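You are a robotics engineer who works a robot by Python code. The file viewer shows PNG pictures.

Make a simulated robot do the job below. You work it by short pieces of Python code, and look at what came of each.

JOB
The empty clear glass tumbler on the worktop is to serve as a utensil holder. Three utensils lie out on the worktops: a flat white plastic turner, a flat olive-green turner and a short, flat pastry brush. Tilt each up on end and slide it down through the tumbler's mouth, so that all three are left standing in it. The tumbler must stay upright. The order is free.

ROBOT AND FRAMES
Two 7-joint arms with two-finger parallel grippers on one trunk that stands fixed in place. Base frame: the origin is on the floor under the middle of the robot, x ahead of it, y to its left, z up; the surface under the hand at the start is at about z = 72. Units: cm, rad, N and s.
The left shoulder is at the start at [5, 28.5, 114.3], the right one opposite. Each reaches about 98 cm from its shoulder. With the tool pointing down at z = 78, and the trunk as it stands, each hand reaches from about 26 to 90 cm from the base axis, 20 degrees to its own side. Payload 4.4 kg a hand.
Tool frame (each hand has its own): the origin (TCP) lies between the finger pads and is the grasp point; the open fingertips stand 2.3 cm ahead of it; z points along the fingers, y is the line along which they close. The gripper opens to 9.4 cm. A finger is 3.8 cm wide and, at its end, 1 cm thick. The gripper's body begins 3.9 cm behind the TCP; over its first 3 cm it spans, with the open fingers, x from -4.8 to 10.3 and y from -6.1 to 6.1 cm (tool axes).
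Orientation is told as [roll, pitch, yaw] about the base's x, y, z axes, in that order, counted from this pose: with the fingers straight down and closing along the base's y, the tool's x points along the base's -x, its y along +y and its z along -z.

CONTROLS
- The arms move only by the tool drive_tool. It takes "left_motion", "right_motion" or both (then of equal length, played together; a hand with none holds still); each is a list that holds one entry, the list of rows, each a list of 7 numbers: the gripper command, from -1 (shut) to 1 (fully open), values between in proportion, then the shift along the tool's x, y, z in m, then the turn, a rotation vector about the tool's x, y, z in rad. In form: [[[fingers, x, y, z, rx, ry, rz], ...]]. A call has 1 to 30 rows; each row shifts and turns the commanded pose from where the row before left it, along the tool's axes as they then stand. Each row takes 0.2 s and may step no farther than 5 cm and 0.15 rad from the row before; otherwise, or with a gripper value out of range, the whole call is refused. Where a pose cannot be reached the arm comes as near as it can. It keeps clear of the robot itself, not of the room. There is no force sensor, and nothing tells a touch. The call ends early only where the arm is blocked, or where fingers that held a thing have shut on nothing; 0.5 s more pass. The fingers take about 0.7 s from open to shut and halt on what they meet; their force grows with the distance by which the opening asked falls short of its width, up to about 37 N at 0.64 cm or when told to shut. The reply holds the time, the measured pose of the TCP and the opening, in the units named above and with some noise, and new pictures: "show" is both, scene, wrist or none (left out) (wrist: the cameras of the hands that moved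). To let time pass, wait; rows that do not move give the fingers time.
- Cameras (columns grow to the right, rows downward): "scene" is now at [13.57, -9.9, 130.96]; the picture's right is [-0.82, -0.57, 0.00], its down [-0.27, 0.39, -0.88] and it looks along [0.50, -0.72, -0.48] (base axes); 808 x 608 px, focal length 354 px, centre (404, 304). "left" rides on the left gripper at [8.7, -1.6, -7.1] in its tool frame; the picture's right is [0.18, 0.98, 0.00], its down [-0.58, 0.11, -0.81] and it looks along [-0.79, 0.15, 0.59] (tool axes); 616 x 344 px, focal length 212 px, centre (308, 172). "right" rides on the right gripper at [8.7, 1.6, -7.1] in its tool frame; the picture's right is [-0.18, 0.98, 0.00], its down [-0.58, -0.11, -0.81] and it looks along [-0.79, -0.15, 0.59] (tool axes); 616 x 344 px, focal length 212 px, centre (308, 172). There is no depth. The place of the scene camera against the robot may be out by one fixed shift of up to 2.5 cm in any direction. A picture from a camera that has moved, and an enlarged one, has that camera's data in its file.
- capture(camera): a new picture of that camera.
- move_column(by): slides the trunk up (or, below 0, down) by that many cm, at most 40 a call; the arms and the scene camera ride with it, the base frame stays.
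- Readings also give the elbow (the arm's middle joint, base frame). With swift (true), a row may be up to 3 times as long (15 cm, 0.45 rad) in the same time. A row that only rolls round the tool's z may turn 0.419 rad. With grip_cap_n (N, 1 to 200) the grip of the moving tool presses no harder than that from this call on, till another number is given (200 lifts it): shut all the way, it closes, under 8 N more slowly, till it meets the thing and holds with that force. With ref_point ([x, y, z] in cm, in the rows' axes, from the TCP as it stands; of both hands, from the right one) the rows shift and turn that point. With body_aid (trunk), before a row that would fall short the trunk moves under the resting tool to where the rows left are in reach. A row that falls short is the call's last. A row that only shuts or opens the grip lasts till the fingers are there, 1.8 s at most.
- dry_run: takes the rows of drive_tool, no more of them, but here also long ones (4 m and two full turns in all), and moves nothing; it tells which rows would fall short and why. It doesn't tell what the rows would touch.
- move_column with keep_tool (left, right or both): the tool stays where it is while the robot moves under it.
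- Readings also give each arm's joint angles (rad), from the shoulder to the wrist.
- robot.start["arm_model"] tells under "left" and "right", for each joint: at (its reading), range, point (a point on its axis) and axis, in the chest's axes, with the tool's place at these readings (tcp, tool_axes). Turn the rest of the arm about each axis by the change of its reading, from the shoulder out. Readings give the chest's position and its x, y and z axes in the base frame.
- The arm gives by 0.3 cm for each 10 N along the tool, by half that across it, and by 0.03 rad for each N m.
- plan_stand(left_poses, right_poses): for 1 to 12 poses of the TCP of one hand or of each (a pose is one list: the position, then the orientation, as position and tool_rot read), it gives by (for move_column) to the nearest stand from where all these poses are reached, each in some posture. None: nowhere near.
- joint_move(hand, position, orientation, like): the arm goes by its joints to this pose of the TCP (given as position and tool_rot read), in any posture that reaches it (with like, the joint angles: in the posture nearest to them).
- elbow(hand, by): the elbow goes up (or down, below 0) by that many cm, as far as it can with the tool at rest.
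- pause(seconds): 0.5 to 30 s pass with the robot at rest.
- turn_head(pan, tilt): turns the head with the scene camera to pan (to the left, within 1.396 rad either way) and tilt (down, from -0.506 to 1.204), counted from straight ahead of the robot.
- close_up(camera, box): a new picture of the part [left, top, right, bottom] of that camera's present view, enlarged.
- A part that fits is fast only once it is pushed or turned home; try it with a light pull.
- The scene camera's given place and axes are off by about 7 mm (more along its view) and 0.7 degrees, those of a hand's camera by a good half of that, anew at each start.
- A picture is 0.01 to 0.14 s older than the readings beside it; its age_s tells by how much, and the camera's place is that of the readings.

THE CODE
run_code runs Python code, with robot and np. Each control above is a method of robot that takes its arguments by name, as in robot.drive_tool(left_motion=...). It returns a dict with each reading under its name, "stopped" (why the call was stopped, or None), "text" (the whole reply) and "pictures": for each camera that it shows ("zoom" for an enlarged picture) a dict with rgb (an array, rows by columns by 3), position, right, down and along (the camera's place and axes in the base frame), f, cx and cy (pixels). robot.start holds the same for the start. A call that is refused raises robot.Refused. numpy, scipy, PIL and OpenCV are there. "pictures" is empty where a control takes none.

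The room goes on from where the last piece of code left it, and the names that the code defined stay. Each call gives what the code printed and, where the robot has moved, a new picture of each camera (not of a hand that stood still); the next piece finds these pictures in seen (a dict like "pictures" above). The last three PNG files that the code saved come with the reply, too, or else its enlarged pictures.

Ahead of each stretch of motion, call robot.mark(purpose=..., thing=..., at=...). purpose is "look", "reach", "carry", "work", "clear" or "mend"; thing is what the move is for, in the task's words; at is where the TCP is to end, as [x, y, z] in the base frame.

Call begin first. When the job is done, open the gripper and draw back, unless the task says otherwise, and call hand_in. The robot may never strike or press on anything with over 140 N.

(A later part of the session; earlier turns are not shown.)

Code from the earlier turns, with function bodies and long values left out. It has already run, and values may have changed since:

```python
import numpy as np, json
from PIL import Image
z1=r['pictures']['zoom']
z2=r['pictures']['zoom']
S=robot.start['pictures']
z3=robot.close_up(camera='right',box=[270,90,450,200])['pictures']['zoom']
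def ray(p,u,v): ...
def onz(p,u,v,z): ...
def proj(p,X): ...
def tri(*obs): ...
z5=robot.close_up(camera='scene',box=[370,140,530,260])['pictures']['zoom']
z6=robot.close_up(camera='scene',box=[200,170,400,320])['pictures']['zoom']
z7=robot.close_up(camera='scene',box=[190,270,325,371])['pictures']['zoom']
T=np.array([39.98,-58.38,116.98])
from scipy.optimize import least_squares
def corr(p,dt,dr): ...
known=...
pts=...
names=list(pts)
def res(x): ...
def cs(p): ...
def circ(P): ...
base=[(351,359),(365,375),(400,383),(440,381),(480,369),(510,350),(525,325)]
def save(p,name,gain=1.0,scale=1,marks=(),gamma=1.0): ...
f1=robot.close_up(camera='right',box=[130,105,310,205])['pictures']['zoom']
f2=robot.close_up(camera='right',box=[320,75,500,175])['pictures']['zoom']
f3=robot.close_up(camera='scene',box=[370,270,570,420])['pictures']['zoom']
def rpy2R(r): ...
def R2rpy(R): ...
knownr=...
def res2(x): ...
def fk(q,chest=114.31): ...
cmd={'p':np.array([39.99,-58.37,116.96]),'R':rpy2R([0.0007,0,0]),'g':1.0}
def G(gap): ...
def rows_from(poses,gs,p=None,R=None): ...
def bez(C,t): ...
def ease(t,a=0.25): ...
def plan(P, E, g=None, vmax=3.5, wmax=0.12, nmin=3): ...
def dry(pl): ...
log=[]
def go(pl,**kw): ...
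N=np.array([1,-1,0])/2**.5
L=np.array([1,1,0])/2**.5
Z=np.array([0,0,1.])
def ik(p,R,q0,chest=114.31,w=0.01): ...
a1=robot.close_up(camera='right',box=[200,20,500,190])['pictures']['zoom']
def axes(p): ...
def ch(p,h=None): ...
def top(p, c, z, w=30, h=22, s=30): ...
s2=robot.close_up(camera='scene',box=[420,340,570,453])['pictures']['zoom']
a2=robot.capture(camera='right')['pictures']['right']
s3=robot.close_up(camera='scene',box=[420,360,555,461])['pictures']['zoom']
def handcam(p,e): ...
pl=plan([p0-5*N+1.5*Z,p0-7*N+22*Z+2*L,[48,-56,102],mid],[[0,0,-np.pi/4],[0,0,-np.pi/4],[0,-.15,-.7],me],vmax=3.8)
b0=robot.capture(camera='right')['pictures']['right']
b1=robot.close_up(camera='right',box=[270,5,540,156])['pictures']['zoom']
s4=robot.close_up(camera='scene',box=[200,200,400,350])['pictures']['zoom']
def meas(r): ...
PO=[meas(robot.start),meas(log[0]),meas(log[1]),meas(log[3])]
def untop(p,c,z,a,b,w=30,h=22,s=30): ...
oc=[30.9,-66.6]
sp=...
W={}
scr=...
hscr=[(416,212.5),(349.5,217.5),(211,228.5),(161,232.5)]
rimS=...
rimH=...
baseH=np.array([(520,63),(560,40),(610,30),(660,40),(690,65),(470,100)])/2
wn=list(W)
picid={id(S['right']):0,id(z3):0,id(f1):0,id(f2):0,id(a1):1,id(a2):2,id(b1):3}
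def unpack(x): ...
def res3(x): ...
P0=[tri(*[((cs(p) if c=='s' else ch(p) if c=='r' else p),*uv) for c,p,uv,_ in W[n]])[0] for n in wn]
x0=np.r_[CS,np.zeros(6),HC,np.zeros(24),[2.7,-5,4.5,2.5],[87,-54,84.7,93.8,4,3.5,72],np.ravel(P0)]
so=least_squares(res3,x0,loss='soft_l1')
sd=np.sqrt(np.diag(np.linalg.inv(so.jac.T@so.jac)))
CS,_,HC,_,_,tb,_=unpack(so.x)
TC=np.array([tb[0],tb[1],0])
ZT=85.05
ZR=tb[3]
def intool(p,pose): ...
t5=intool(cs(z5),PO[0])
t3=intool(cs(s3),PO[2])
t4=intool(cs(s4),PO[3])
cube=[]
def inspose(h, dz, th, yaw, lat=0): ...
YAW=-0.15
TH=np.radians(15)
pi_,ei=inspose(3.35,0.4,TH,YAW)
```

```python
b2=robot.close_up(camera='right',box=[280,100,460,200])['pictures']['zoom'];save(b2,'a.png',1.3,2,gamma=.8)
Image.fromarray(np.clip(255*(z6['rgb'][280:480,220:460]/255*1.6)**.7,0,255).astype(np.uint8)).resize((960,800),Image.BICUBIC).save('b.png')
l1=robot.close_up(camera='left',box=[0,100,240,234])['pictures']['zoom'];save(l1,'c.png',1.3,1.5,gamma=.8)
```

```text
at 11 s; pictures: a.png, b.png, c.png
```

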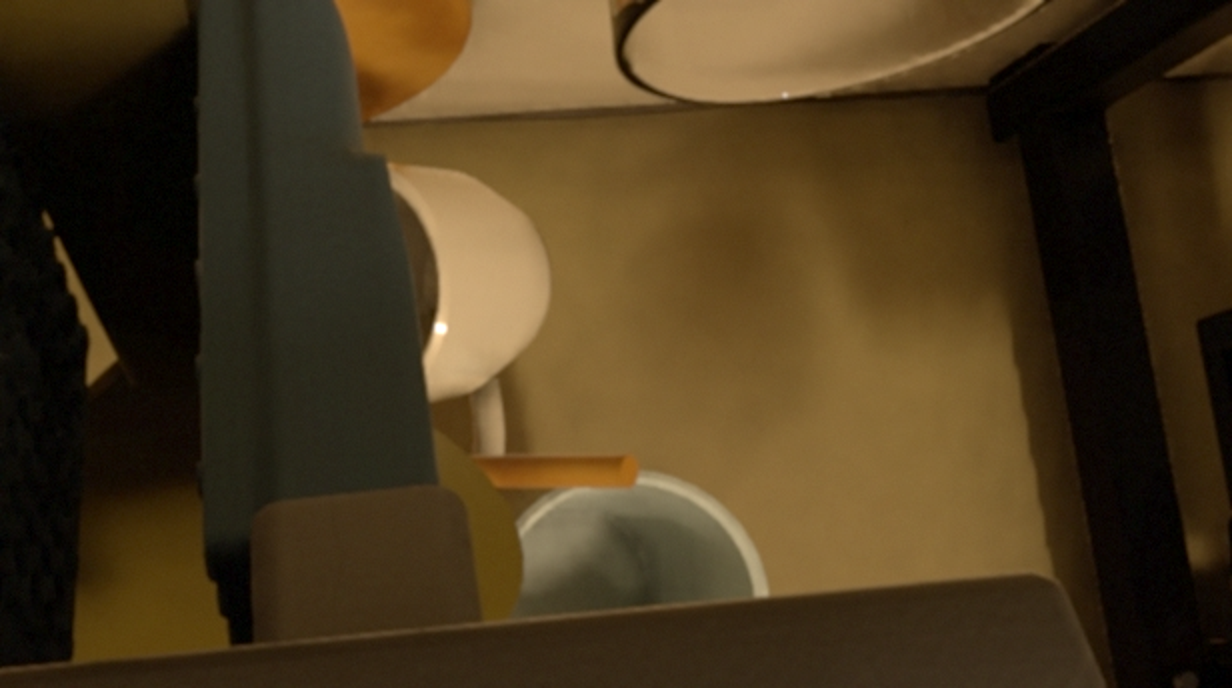

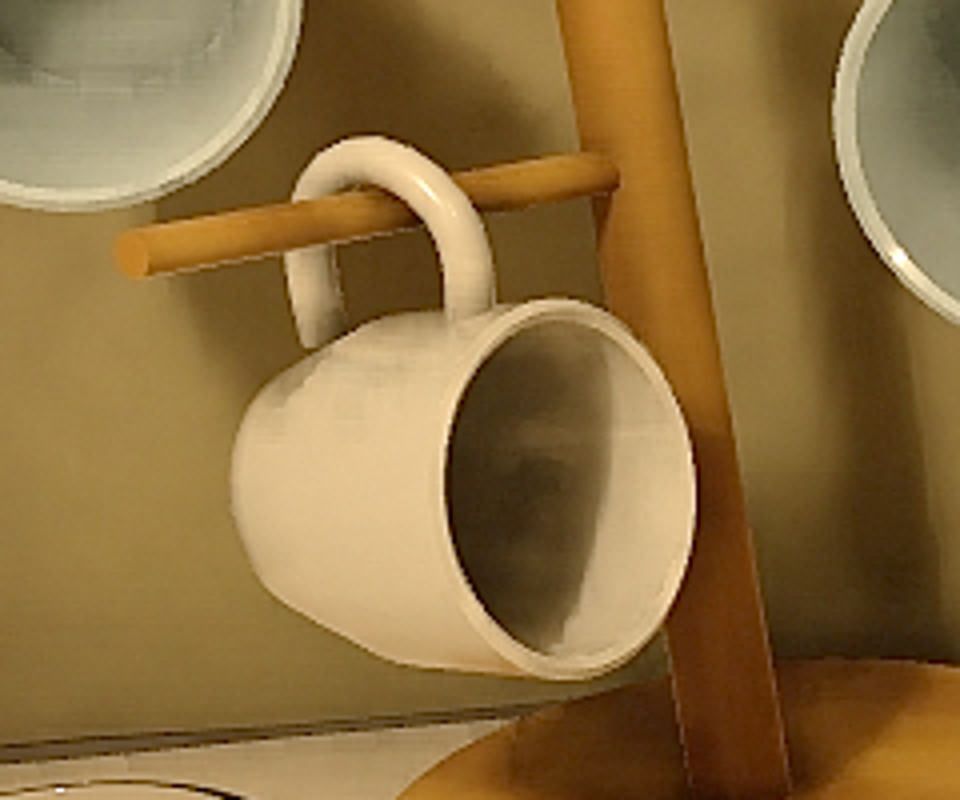

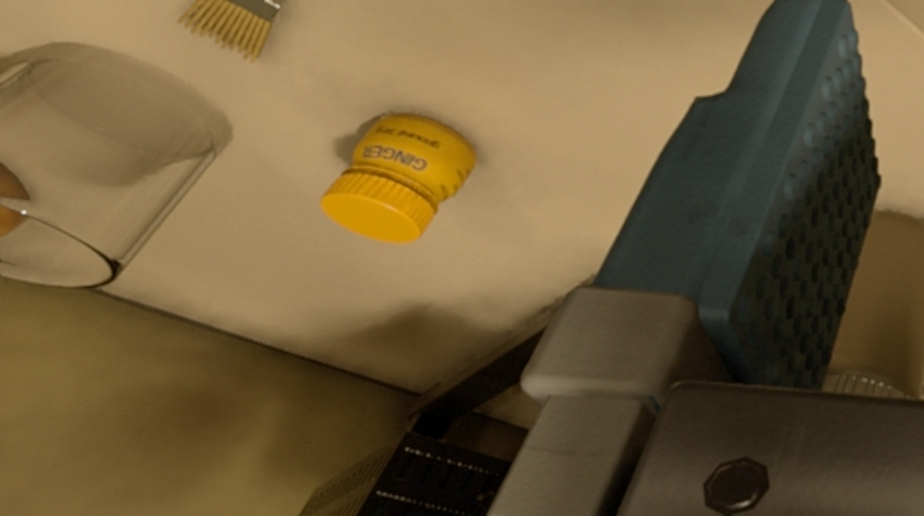

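```python
q6=lambda a,b:(cs(z6),220+a/4,280+b/4)
qb=lambda a,b:(ch(b2),a/2,b/2)
peg=tri(q6(132,253),qb(628,471));print('peg tip',peg)
print('handle/peg',tri(q6(380,208),qb(460,474)))
print('mug rim left',tri(q6(440,480),qb(446,280)))
print('mug bottom left',tri(q6(231,490),qb(551,285)))
print('trunk',onz(cs(z6),405,480,ZT+2))
```

```text
peg tip (array([ 91.45, -61.2 , 101.23]), [0.07, 0.07])
handle/peg (array([ 91.07, -65.44, 100.68]), [0.04, 0.04])
mug rim left (array([ 89.99, -64.71,  96.24]), [0.21, 0.21])
mug bottom left (array([ 94.01, -63.72,  95.75]), [0.05, 0.05])
trunk [ 92.624 -71.787  87.05 ]
at 11 s; pictures: none, as the robot has not moved
```

```python
YAW=-0.1
pi_,ei=inspose(3.2,0.45,TH,YAW)
pl=plan([[78,-54.6,105],pi_+[0.3,0,14],pi_+[0.5,0,7],pi_],[[0,-1.0,-0.25],ei,ei,ei],vmax=2.4,wmax=0.11)
def show_path(pl,end):
    for p,R in pl[0]:
        w=p+R@end;print(p,R2rpy(R),'end',(w-TC-ZR*Z).round(1),'cam',(p+R@[11.4,1.2,-7]-TC-ZR*Z).round(1))
show_path(pl,[7.15,0,2.1]);dry(pl)
```

```text
[ 68.211 -54.992 103.043] [ 0.    -0.511 -0.544] end [-23.    1.8   3.6] cam [-29.3   7.1   9.5]
[ 68.853 -54.966 103.181] [ 0.    -0.542 -0.525] end [-22.2   1.7   3.6] cam [-28.8   6.9   9.2]
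[ 69.953 -54.923 103.44 ] [ 0.    -0.595 -0.494] end [-21.    1.4   3.6] cam [-28.    6.6   8.7]
[ 71.556 -54.861 103.857] [ 0.    -0.669 -0.45 ] end [-19.    1.1   3.7] cam [-26.6   6.1   8.2]
[ 73.589 -54.785 104.428] [ 0.    -0.758 -0.399] end [-16.6   0.8   3.9] cam [-24.7   5.5   7.5]
[ 75.743 -54.706 105.047] [ 0.    -0.849 -0.347] end [-13.9   0.5   4.2] cam [-22.6   4.9   7. ]
[ 77.933 -54.627 105.646] [ 0.    -0.936 -0.298] end [-11.2   0.2   4.5] cam [-20.3   4.3   6.5]
[ 80.145 -54.549 106.155] [ 0.    -1.021 -0.252] end [-8.5  0.1  4.8] cam [-17.8   3.7   6. ]
[ 82.392 -54.472 106.471] [-0.    -1.103 -0.207] end [-5.7 -0.1  5. ] cam [-15.2   3.2   5.3]
[ 84.653 -54.395 106.371] [ 0.    -1.182 -0.165] end [-2.8 -0.1  4.8] cam [-12.5   2.7   4.3]
[ 86.676 -54.327 105.404] [ 0.    -1.251 -0.13 ] end [-0.3 -0.2  3.8] cam [-10.    2.3   2.7]
[ 87.849 -54.288 103.489] [-0.    -1.289 -0.11 ] end [ 1.2 -0.2  1.9] cam [-8.6  2.1  0.4]
[ 88.258 -54.272 101.277] [-0.    -1.304 -0.102] end [ 1.7 -0.2 -0.3] cam [-8.  2. -2.]
[ 88.306 -54.268  99.407] [ 0.    -1.308 -0.1  ] end [ 1.8 -0.2 -2.2] cam [-8.   2.  -3.9]
[ 88.256 -54.267  98.072] [ 0.    -1.309 -0.1  ] end [ 1.7 -0.2 -3.5] cam [-8.   2.  -5.3]
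[ 88.207 -54.267  97.272] [ 0.    -1.309 -0.1  ] end [ 1.7 -0.2 -4.3] cam [-8.1  2.  -6.1]
[ 88.188 -54.267  97.005] [-0.    -1.309 -0.1  ] end [ 1.6 -0.2 -4.6] cam [-8.1  2.  -6.3]
every row is in reach
at 11 s; pictures: scene
```

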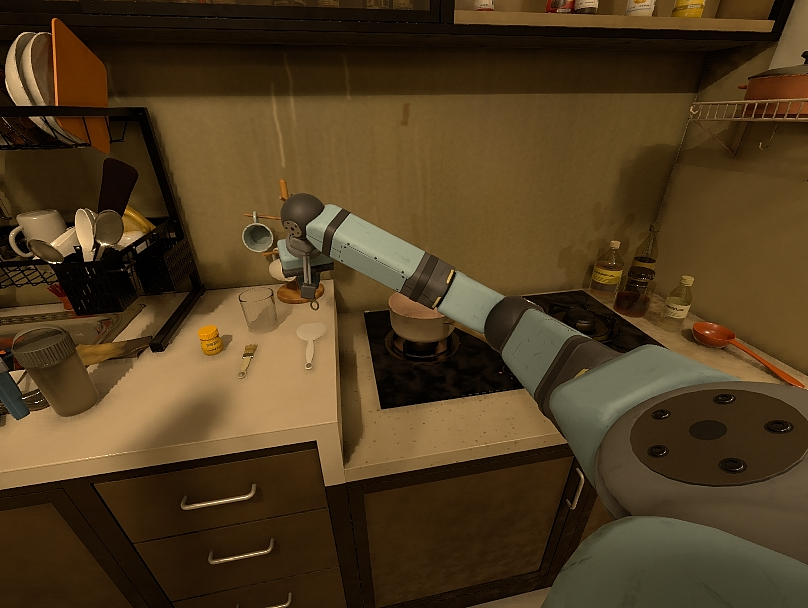

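```python
r=go(pl)
def look(name=''):
    h=robot.close_up(camera='right',box=[130,0,470,190])['pictures']['zoom']
    s=robot.close_up(camera='scene',box=[190,235,325,336])['pictures']['zoom']
    an=np.linspace(0,2*np.pi,40);ring=TC+ZR*Z+4.0*np.c_[np.cos(an),np.sin(an),0*an]
    save(h,'a.png',1.4,2,proj(ch(h),ring),.8);save(s,'b.png',1.5,1.3,proj(cs(s),ring),.8)
    l=robot.close_up(camera='left',box=[0,90,170,185])['pictures']['zoom'];save(l,'c.png',1.4,1.5,gamma=.8)
    return h,s,l
v1=look()
```

```text
rows 17 stopped None cmd [ 88.188 -54.267  97.005] [-0.    -1.309 -0.1  ]
  time_s 14.6
  right_position [88.12, -54.14, 96.98]
  right_tool_rot [0.003, -1.312, -0.106]
  right_finger_gap 1.64
  right_joint angles [0.939, 0.681, -0.611, 1.054, 0.494, -0.459, 0.407]
  right_elbow [32.83, -54.02, 95.86]
  chest position [0.01, 0.01, 114.31]
at 15 s; pictures: scene, right, a.png, b.png, c.png
```

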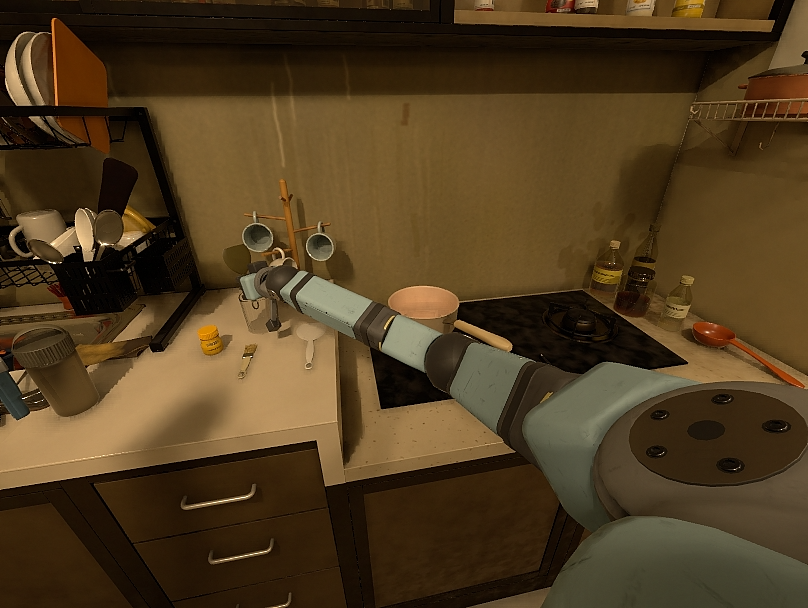

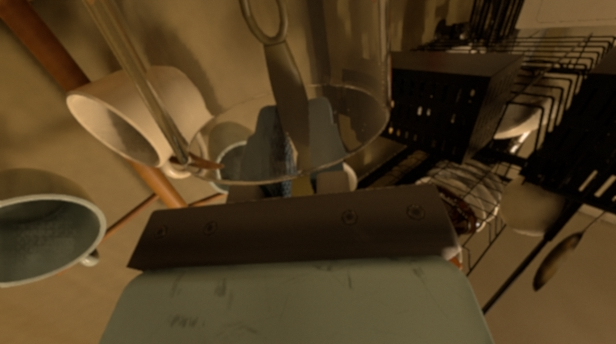

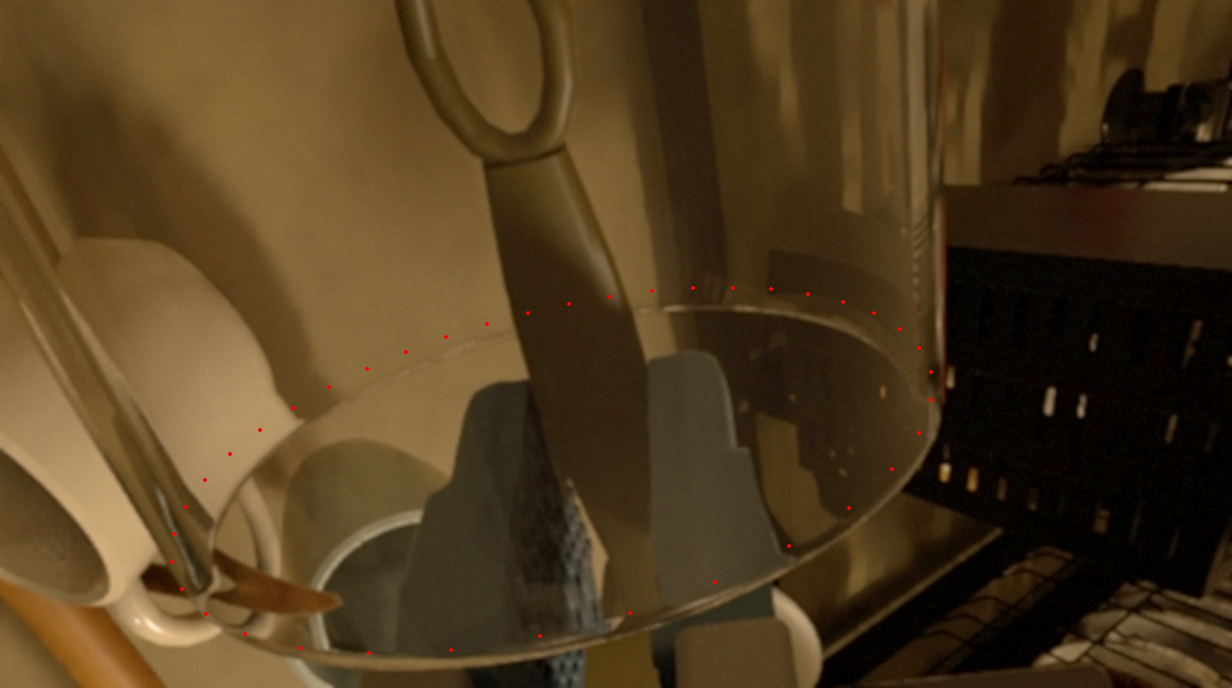

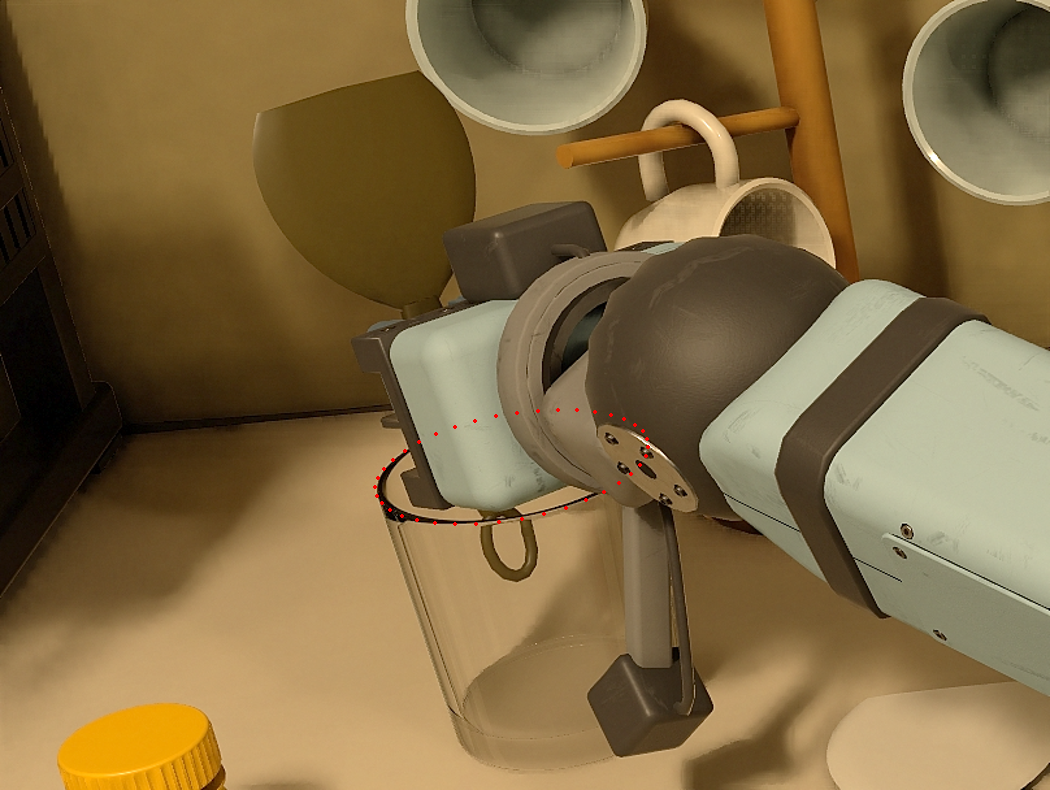

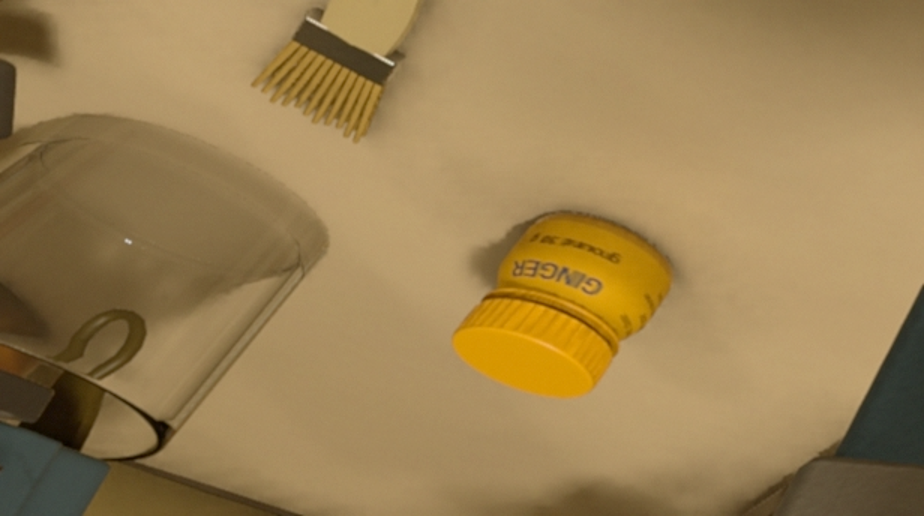

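```python
rim2=np.array([(300,424),(400,375),(490,338),(680,308),(760,311),(850,336),(915,385),(938,420),(905,488),(830,545),(700,604),(600,636),(480,661),(360,666),(260,648),(205,600)])/2
q=ch(v1[0])
for z in (94.0,94.15,94.3,94.45): print(z,circ([onz(q,u,v,z) for u,v in rim2]),circ([onz(cs(z7),u,v,z) for u,v in rimS]),circ([onz(ch(b1),u,v,z) for u,v in rimH]))
```

```text
94.0 (array([ 85.921, -53.833]), np.float64(3.5183974158291482), np.float64(0.14080577970571095)) (array([ 86.92 , -54.276]), np.float64(4.061140125092048), np.float64(0.1558406890158217)) (array([ 87.573, -54.332]), np.float64(4.085099194120693), np.float64(0.18493829586388433))
94.15 (array([ 86.26, -53.96]), np.float64(3.6907649101267355), np.float64(0.14770390307414205)) (array([ 86.631, -54.105]), np.float64(4.045161242852268), np.float64(0.1552275213004224)) (array([ 87.211, -54.245]), np.float64(4.032024675395812), np.float64(0.18253553632739017))
94.3 (array([ 86.599, -54.086]), np.float64(3.8631324044255395), np.float64(0.15460202644330545)) (array([ 86.341, -53.934]), np.float64(4.029182360614201), np.float64(0.15461435358359843)) (array([ 86.85 , -54.159]), np.float64(3.978950156671449), np.float64(0.18013277679025164))
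94.45 (array([ 86.939, -54.212]), np.float64(4.0354998987215165), np.float64(0.16150014981000593)) (array([ 86.052, -53.763]), np.float64(4.0132034783755435), np.float64(0.15400118586757028)) (array([ 86.488, -54.073]), np.float64(3.9258756379469304), np.float64(0.17773001725349058))
at 15 s; pictures: none, as the robot has not moved
```

```python
ZR=94.35
robot.mark(purpose='clear',thing='flat olive-green turner',at=[80.0,-53.4,101.0])
gaps=[2.1,2.7,3.4,4.2,5.0,5.9,6.8]
p=cmd['p'].copy()
r=go(([(p+Z*0.12*min(1,(i+1)/2),cmd['R']) for i in range(len(gaps))],[G(g) for g in gaps]))
v2=look()
```

```text
rows 7 stopped None cmd [ 88.188 -54.267  97.125] [-0.    -1.309 -0.1  ]
  time_s 17.6
  right_position [88.19, -54.28, 97.28]
  right_tool_rot [0.001, -1.31, -0.102]
  right_finger_gap 6.81
  right_joint angles [0.944, 0.681, -0.613, 1.049, 0.501, -0.457, 0.4]
  right_elbow [33.26, -54.02, 96.12]
  chest position [0.01, 0.02, 114.32]
at 18 s; pictures: scene, right, a.png, b.png, c.png
```

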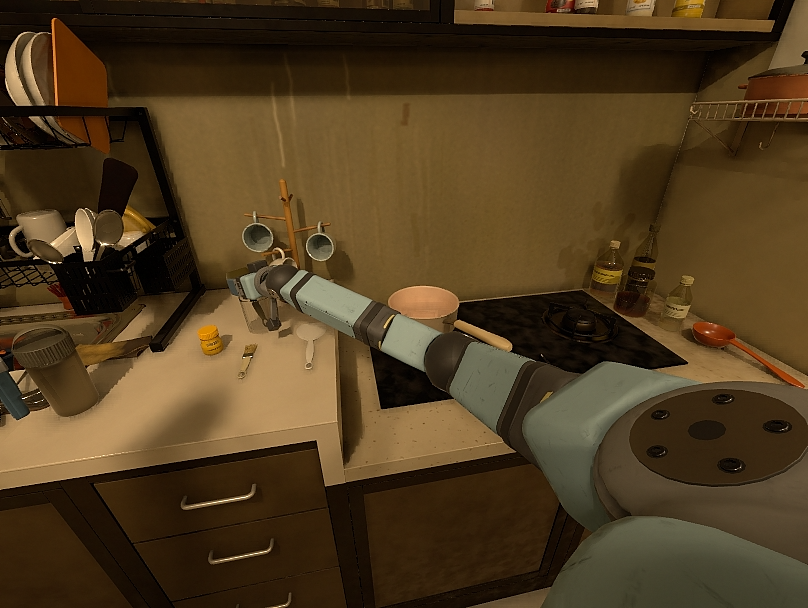

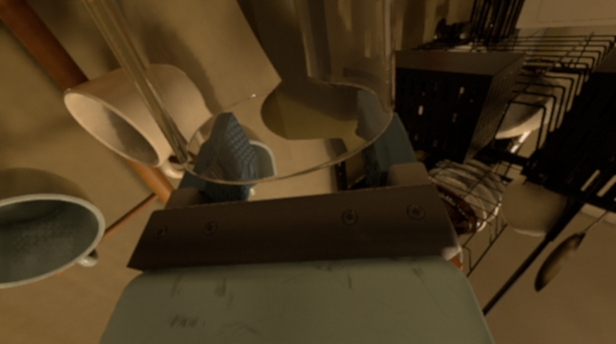

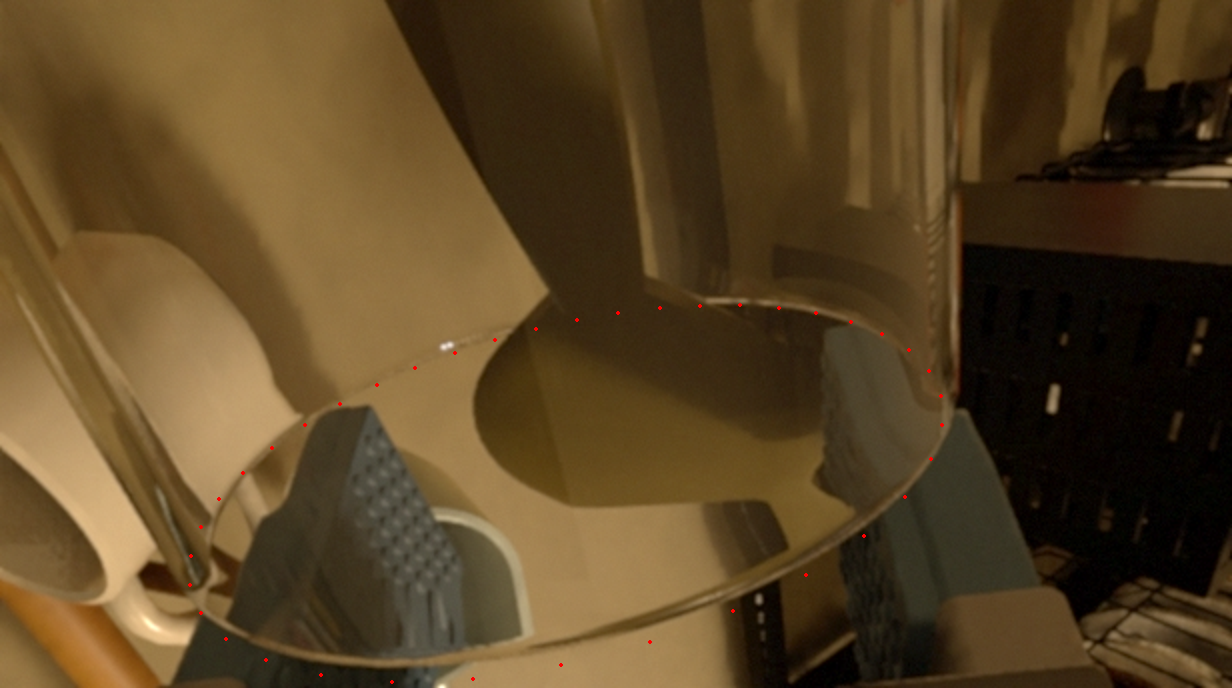

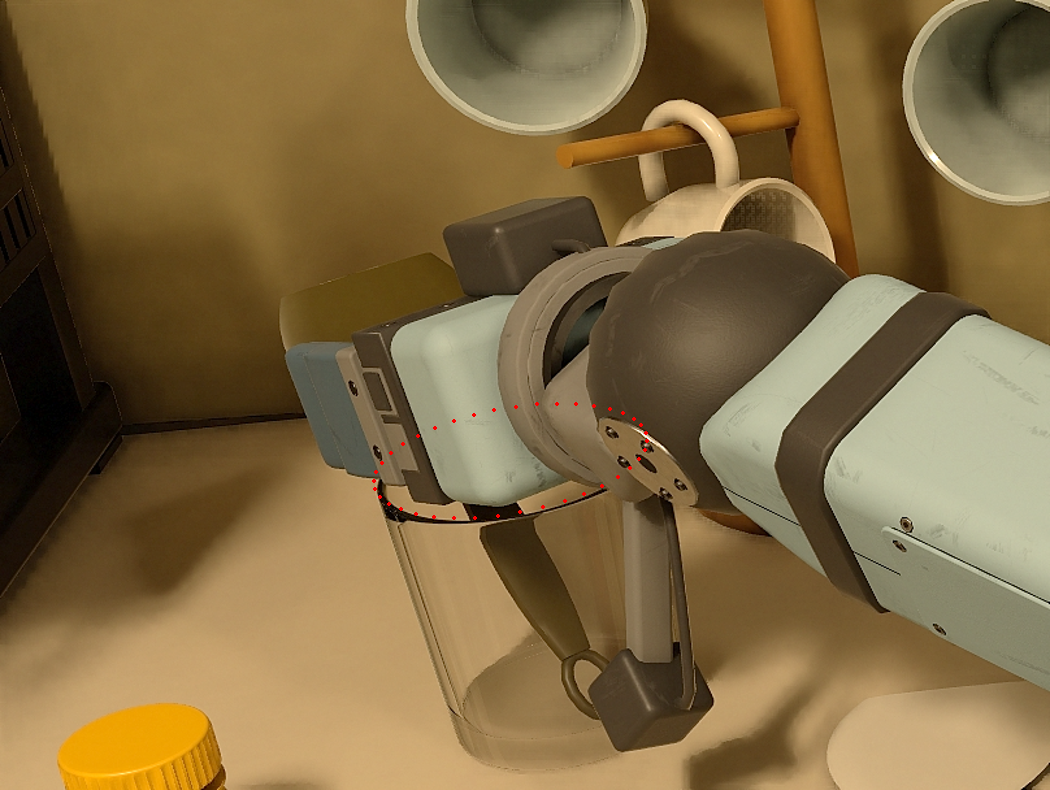

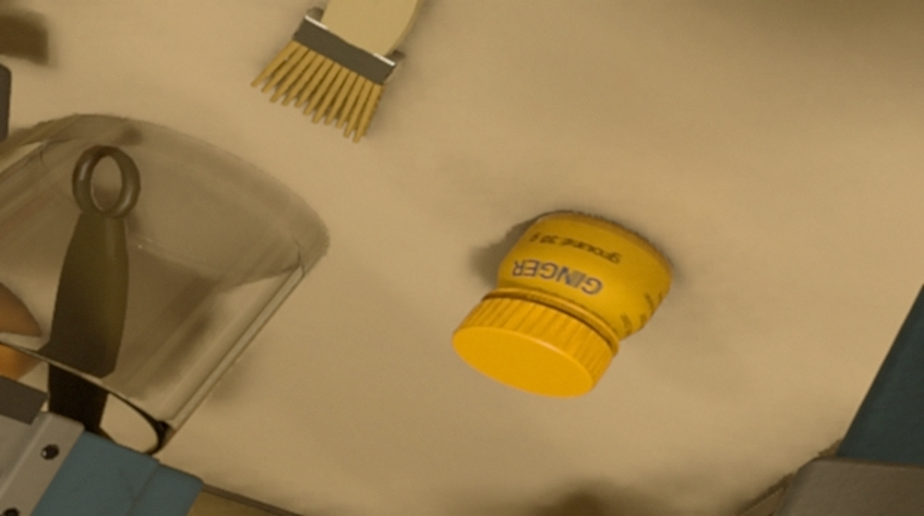

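```python
wneck=np.array([71.06,-55.73,0]);wg=wneck-2.25*N+(ZT+2.35)*Z
wpre=wg+4.5*Z
pl=plan([[81,-53.6,100],[70.5,-54,100],wpre],[[0,-1.15,-0.15],[0,-0.2,-0.7],[0,0,-np.pi/4]],g=G(4.6),vmax=2.8,wmax=0.135)
gs=[cmd['g'] if i<5 else cmd['g']+(G(4.6)-cmd['g'])*min(1,(i-4)/5) for i in range(len(pl[0]))];pl=(pl[0],gs)
show_path(pl,[1.9,0,2.3]);dry(pl)
```

```text
[ 87.879 -54.239  97.246] [-0.    -1.302 -0.102] end [ 2.9 -0.3  0.5] cam [-8.5  2.1 -6.2]
[ 86.942 -54.164  97.583] [-0.    -1.275 -0.113] end [ 1.9 -0.2  0.7] cam [-9.6  2.3 -5.6]
[ 85.35  -54.064  98.061] [-0.    -1.215 -0.141] end [ 0.1 -0.2  1.1] cam [-11.6   2.7  -4.5]
[ 83.27  -53.973  98.52 ] [-0.    -1.115 -0.191] end [-2.2 -0.1  1.5] cam [-14.3   3.5  -3. ]
[ 81.284 -53.921  98.785] [ 0.    -1.001 -0.25 ] end [-4.6 -0.   1.6] cam [-16.8   4.3  -1.4]
[ 79.526 -53.898  98.871] [-0.    -0.888 -0.311] end [-6.6  0.   1.6] cam [-18.9   5.2   0.1]
[ 77.918 -53.893  98.81 ] [-0.    -0.775 -0.372] end [-8.6  0.1  1.5] cam [-20.5   6.1   1.5]
[ 76.419 -53.902  98.61 ] [ 0.    -0.662 -0.434] end [-10.4   0.3   1.3] cam [-21.9   6.9   2.8]
[ 75.01  -53.921  98.263] [ 0.    -0.549 -0.495] end [-12.1   0.4   1. ] cam [-22.9   7.6   3.9]
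[ 73.679 -53.949  97.748] [ 0.    -0.437 -0.557] end [-13.7   0.6   0.5] cam [-23.7   8.2   4.9]
[ 72.424 -53.985  97.017] [ 0.    -0.324 -0.618] end [-15.2   0.8  -0.1] cam [-24.2   8.7   5.7]
[ 71.251 -54.029  95.977] [-0.    -0.211 -0.679] end [-16.5   1.   -1. ] cam [-24.5   8.9   6.1]
[ 70.31  -54.075  94.636] [ 0.    -0.111 -0.731] end [-17.6   1.1  -2.2] cam [-24.6   9.    6. ]
[ 69.734 -54.113  93.204] [ 0.    -0.041 -0.767] end [-18.3   1.3  -3.5] cam [-24.6   9.    5.4]
[ 69.517 -54.133  92.23 ] [ 0.    -0.009 -0.782] end [-18.5   1.3  -4.4] cam [-24.5   8.9   4.8]
[ 69.469 -54.139  91.9  ] [ 0.     0.    -0.785] end [-18.6   1.3  -4.8] cam [-24.5   8.9   4.5]
every row is in reach
at 18 s; pictures: scene
```

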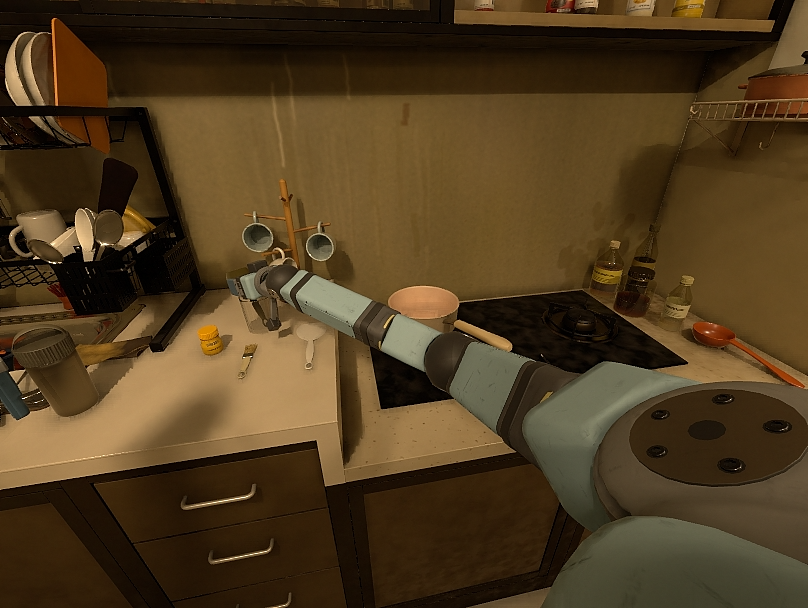

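```python
pl=plan([[81.5,-53.6,101.5],[70.5,-54,99.5],wpre],[[0,-1.15,-0.15],[0,-0.2,-0.7],[0,0,-np.pi/4]],g=G(4.6),vmax=2.8,wmax=0.135)
gs=[cmd['g'] if i<5 else cmd['g']+(G(4.2)-cmd['g'])*min(1,(i-4)/5) for i in range(len(pl[0]))];pl=(pl[0],gs)
robot.mark(purpose='reach',thing='flat white plastic turner',at=[float(v) for v in wg])
r=go(pl)
w0=robot.capture(camera='right')['pictures']['right']
s5=robot.close_up(camera='scene',box=[190,245,325,346])['pictures']['zoom'];save(s5,'c.png',1.5,1.3,gamma=.8)
Image.fromarray(np.hstack([top(ch(w0),wg,ZT+.45,12,24,35),top(cs(z1),wg,ZT+.45,12,24,35)])).save('a.png')
w1=robot.close_up(camera='right',box=[340,80,600,225])['pictures']['zoom'];save(w1,'b.png',1.3,2,gamma=.8)
```

```text
rows 16 stopped None cmd [ 69.469 -54.139  91.9  ] [ 0.     0.    -0.785]
  time_s 21.3
  right_position [69.32, -54.16, 91.91]
  right_tool_rot [0.002, 0.003, -0.789]
  right_finger_gap 4.17
  right_joint angles [0.923, 0.752, -0.51, 1.218, 0.913, -1.89, 0.894]
  right_elbow [31.02, -56.17, 96.76]
  chest position [0.01, 0.01, 114.28]
at 21 s; pictures: scene, right, c.png, a.png, b.png
```

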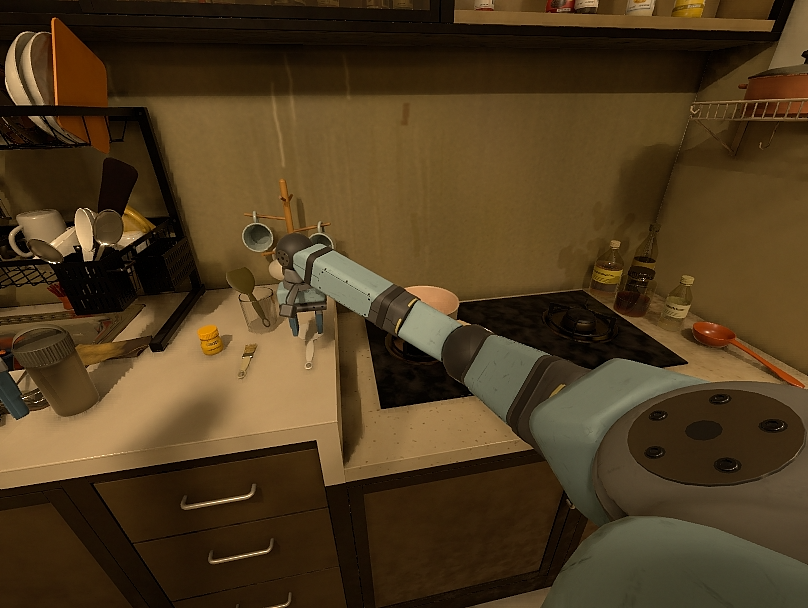

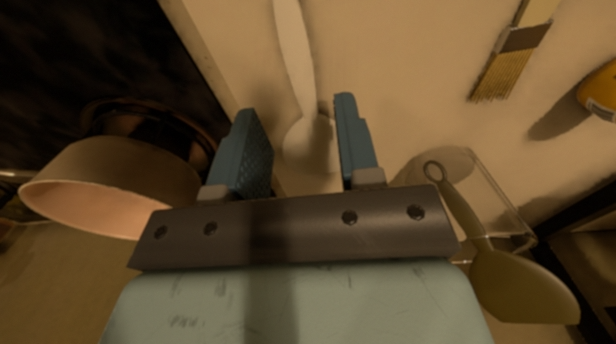

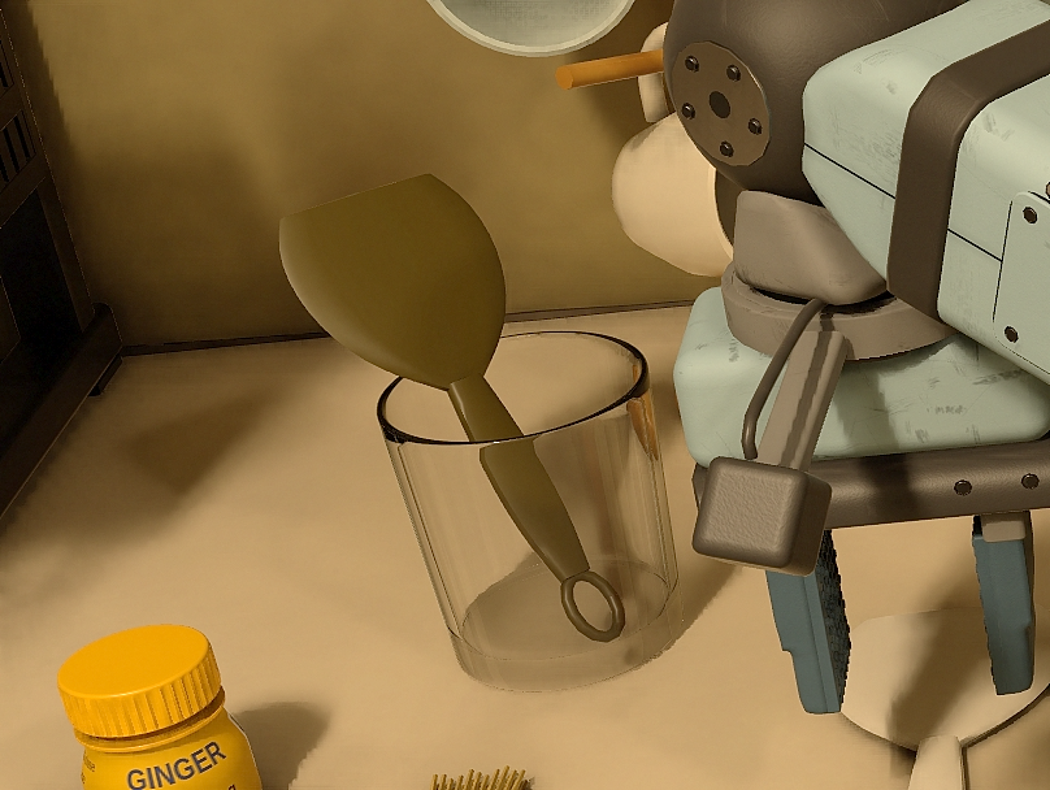

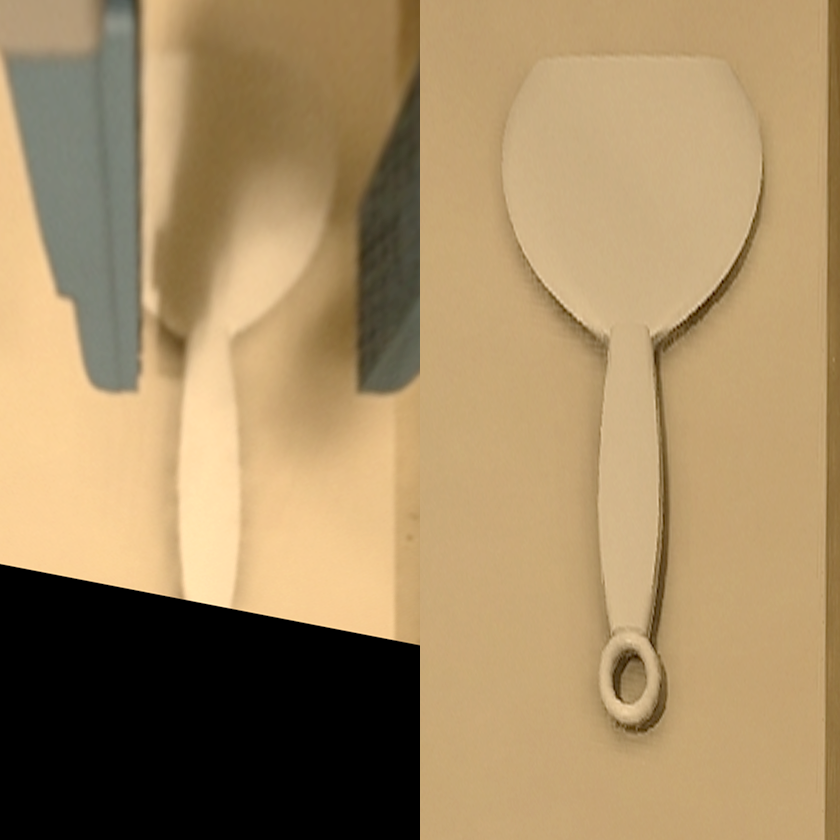

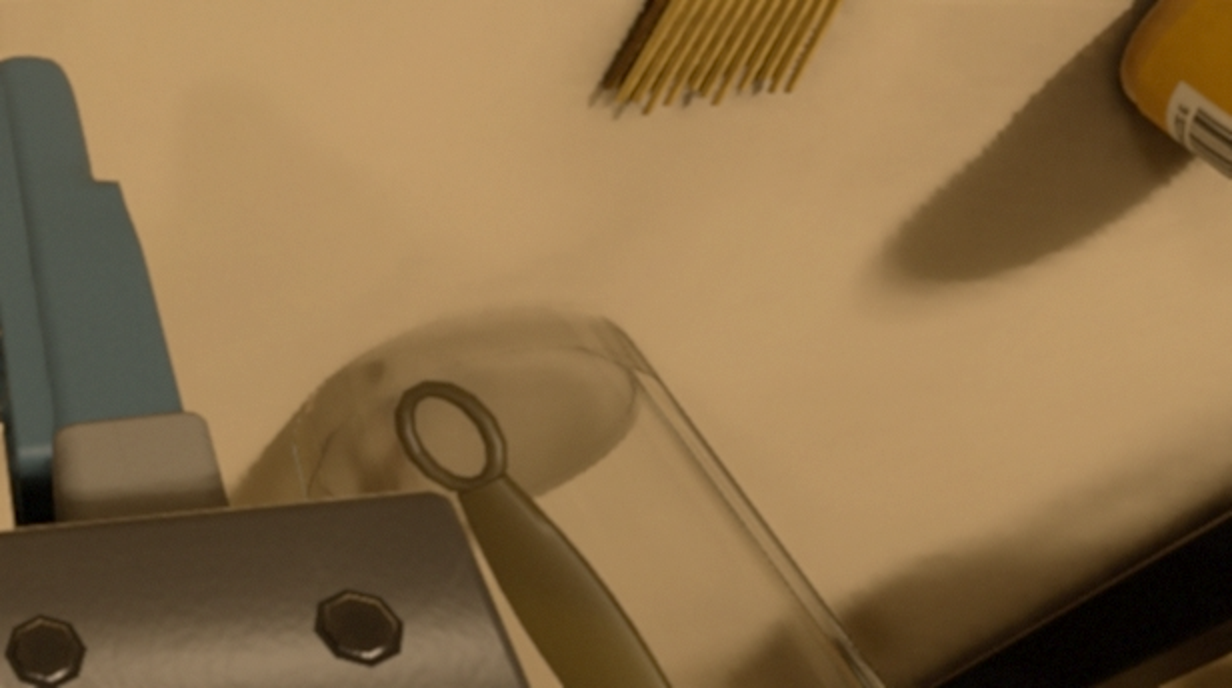

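```python
bc=np.array([78.16,-43.93])
Image.fromarray(np.hstack([top(ch(w0),bc,ZT+.75,7,16,50),top(cs(z1),bc,ZT+.75,7,16,50)])).save('a.png')
w2=robot.close_up(camera='right',box=[400,223,616,344])['pictures']['zoom'];save(w2,'b.png',1.3,1.5,gamma=.8)
q5=lambda a,b:(cs(s5),a/1.3,b/1.3)
print('ring',tri(q5(592,606),(ch(w1),451/2,436/2)))
print('neck',tri(q5(466,381),(ch(w0),486,251)))
print('tl',tri(q5(281,219),(ch(w0),577,324)))
print('tr',tri(q5(430,174),(ch(w0),500,322)))
```

```text
ring (array([ 84.03, -53.42,  87.36]), [0.01, 0.01])
neck (array([ 88.94, -53.92,  93.83]), [0.05, 0.05])
tl (array([ 93.3 , -51.76,  99.15]), [0.06, 0.06])
tr (array([ 93.06, -56.72,  98.96]), [0.02, 0.02])
at 21 s; pictures: a.png, b.png
```

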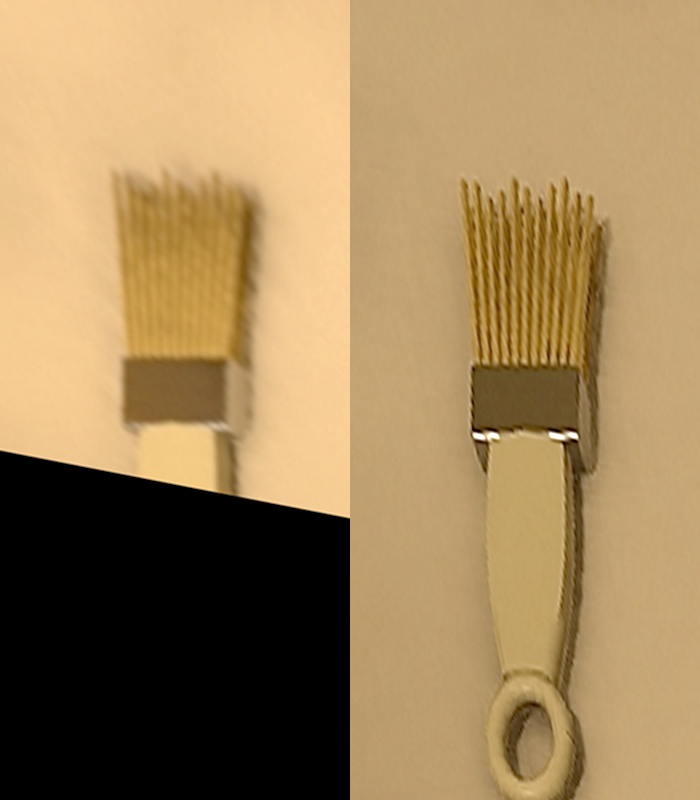

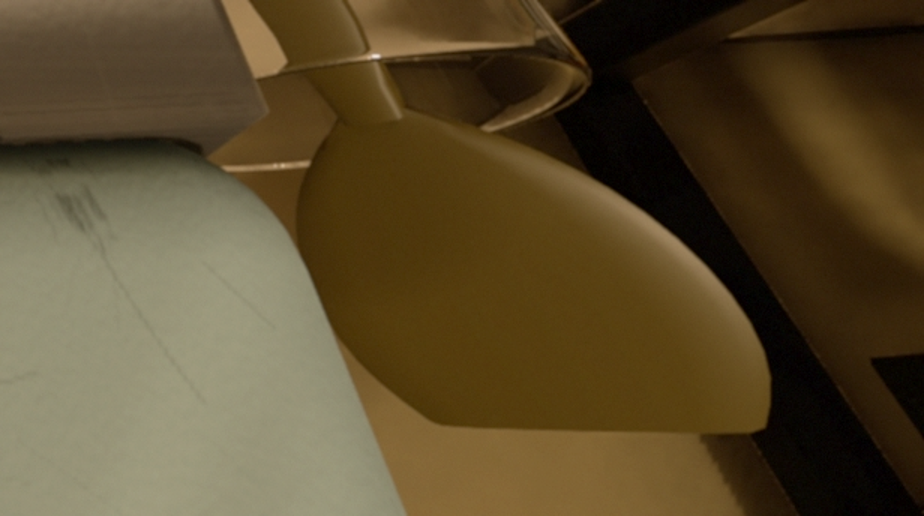

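```python
wg2=wg-0.15*N+0.0*Z
r=go(plan([wg2],[[0,0,-np.pi/4]],g=G(3.6),vmax=1.6))
w3=robot.close_up(camera='right',box=[200,30,440,164])['pictures']['zoom'];save(w3,'a.png',1.3,2,gamma=.9)
s6=robot.close_up(camera='scene',box=[245,290,380,391])['pictures']['zoom'];save(s6,'b.png',1.5,1.3,gamma=.8)
```

```text
rows 4 stopped None cmd [ 69.363 -54.033  87.4  ] [ 0.     0.    -0.785]
  time_s 22.4
  right_position [69.31, -53.81, 87.21]
  right_tool_rot [0.002, -0.001, -0.786]
  right_finger_gap 3.74
  right_joint angles [0.864, 0.74, -0.513, 1.197, 0.894, -1.815, 0.881]
  right_elbow [30.42, -55.78, 95.17]
  chest position [0.01, 0.02, 114.28]
at 22 s; pictures: scene, right, a.png, b.png
```

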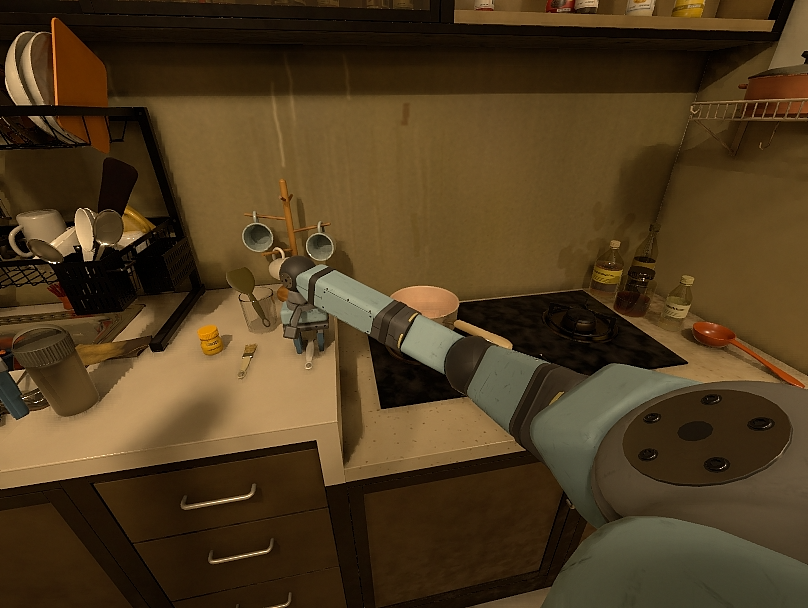

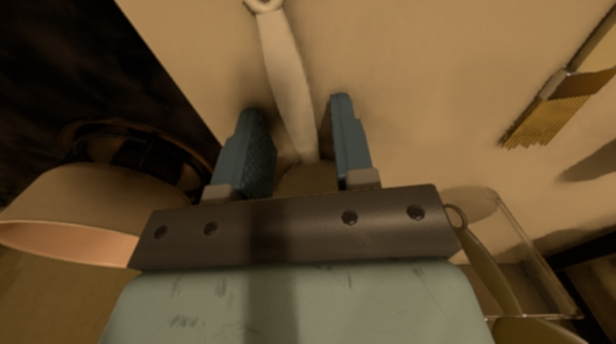

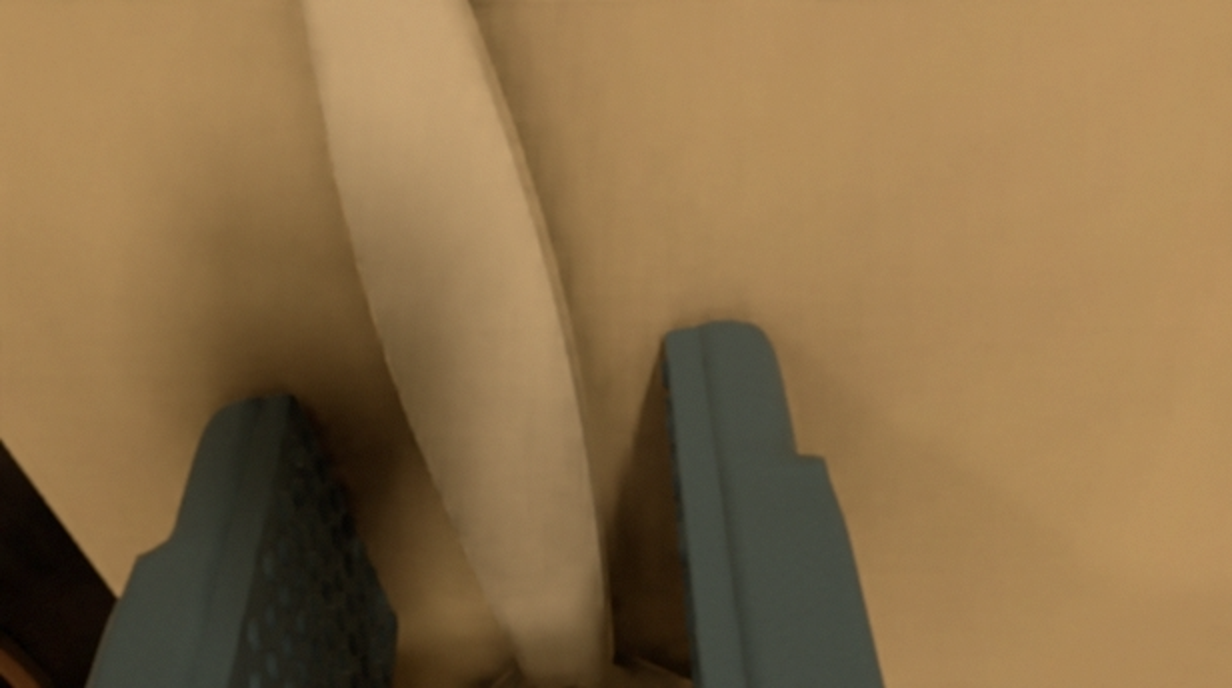

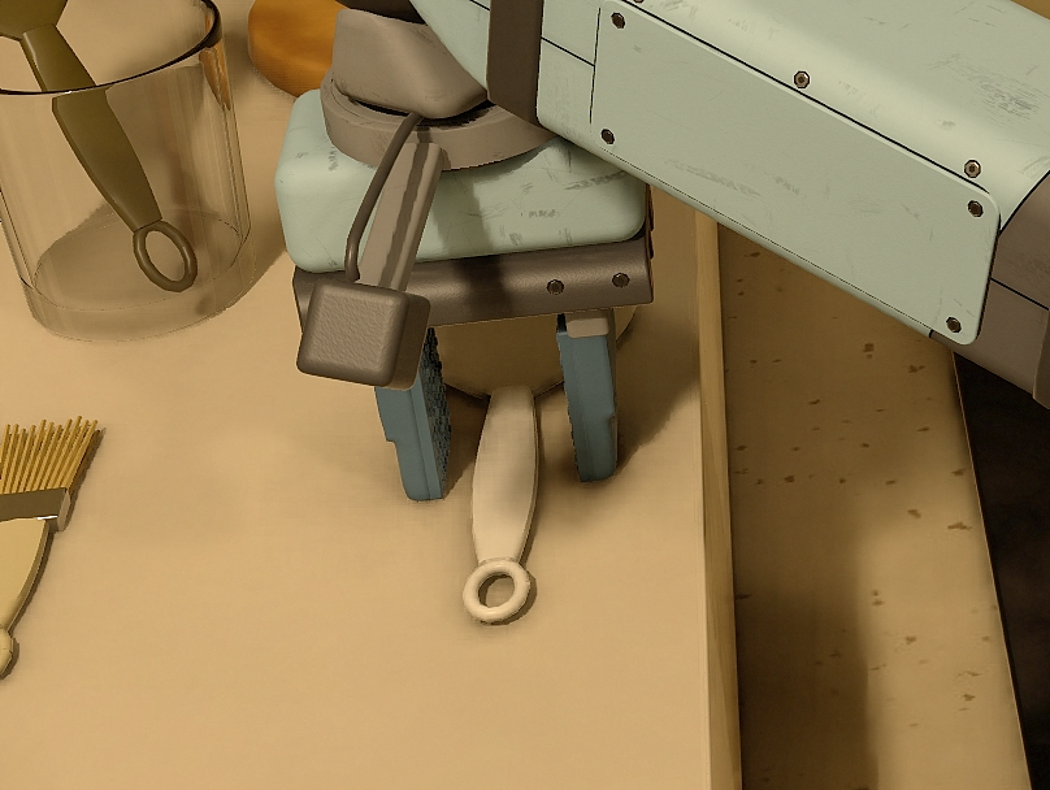

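```python
r=go(([(cmd['p'],cmd['R'])],[-1]),grip_cap_n=28)
w4=robot.close_up(camera='right',box=[200,0,440,134])['pictures']['zoom'];save(w4,'a.png',1.3,2,gamma=.9)
WG=meas(r)
```

```text
rows 1 stopped None cmd [ 69.363 -54.033  87.4  ] [ 0.     0.    -0.785]
  time_s 23.6
  right_position [69.29, -53.82, 87.21]
  right_tool_rot [0.002, -0.001, -0.786]
  right_finger_gap 1.74
  right_joint angles [0.864, 0.74, -0.513, 1.197, 0.894, -1.815, 0.881]
  right_elbow [30.42, -55.78, 95.17]
  chest position [0.01, 0.02, 114.27]
at 24 s; pictures: scene, right, a.png
```

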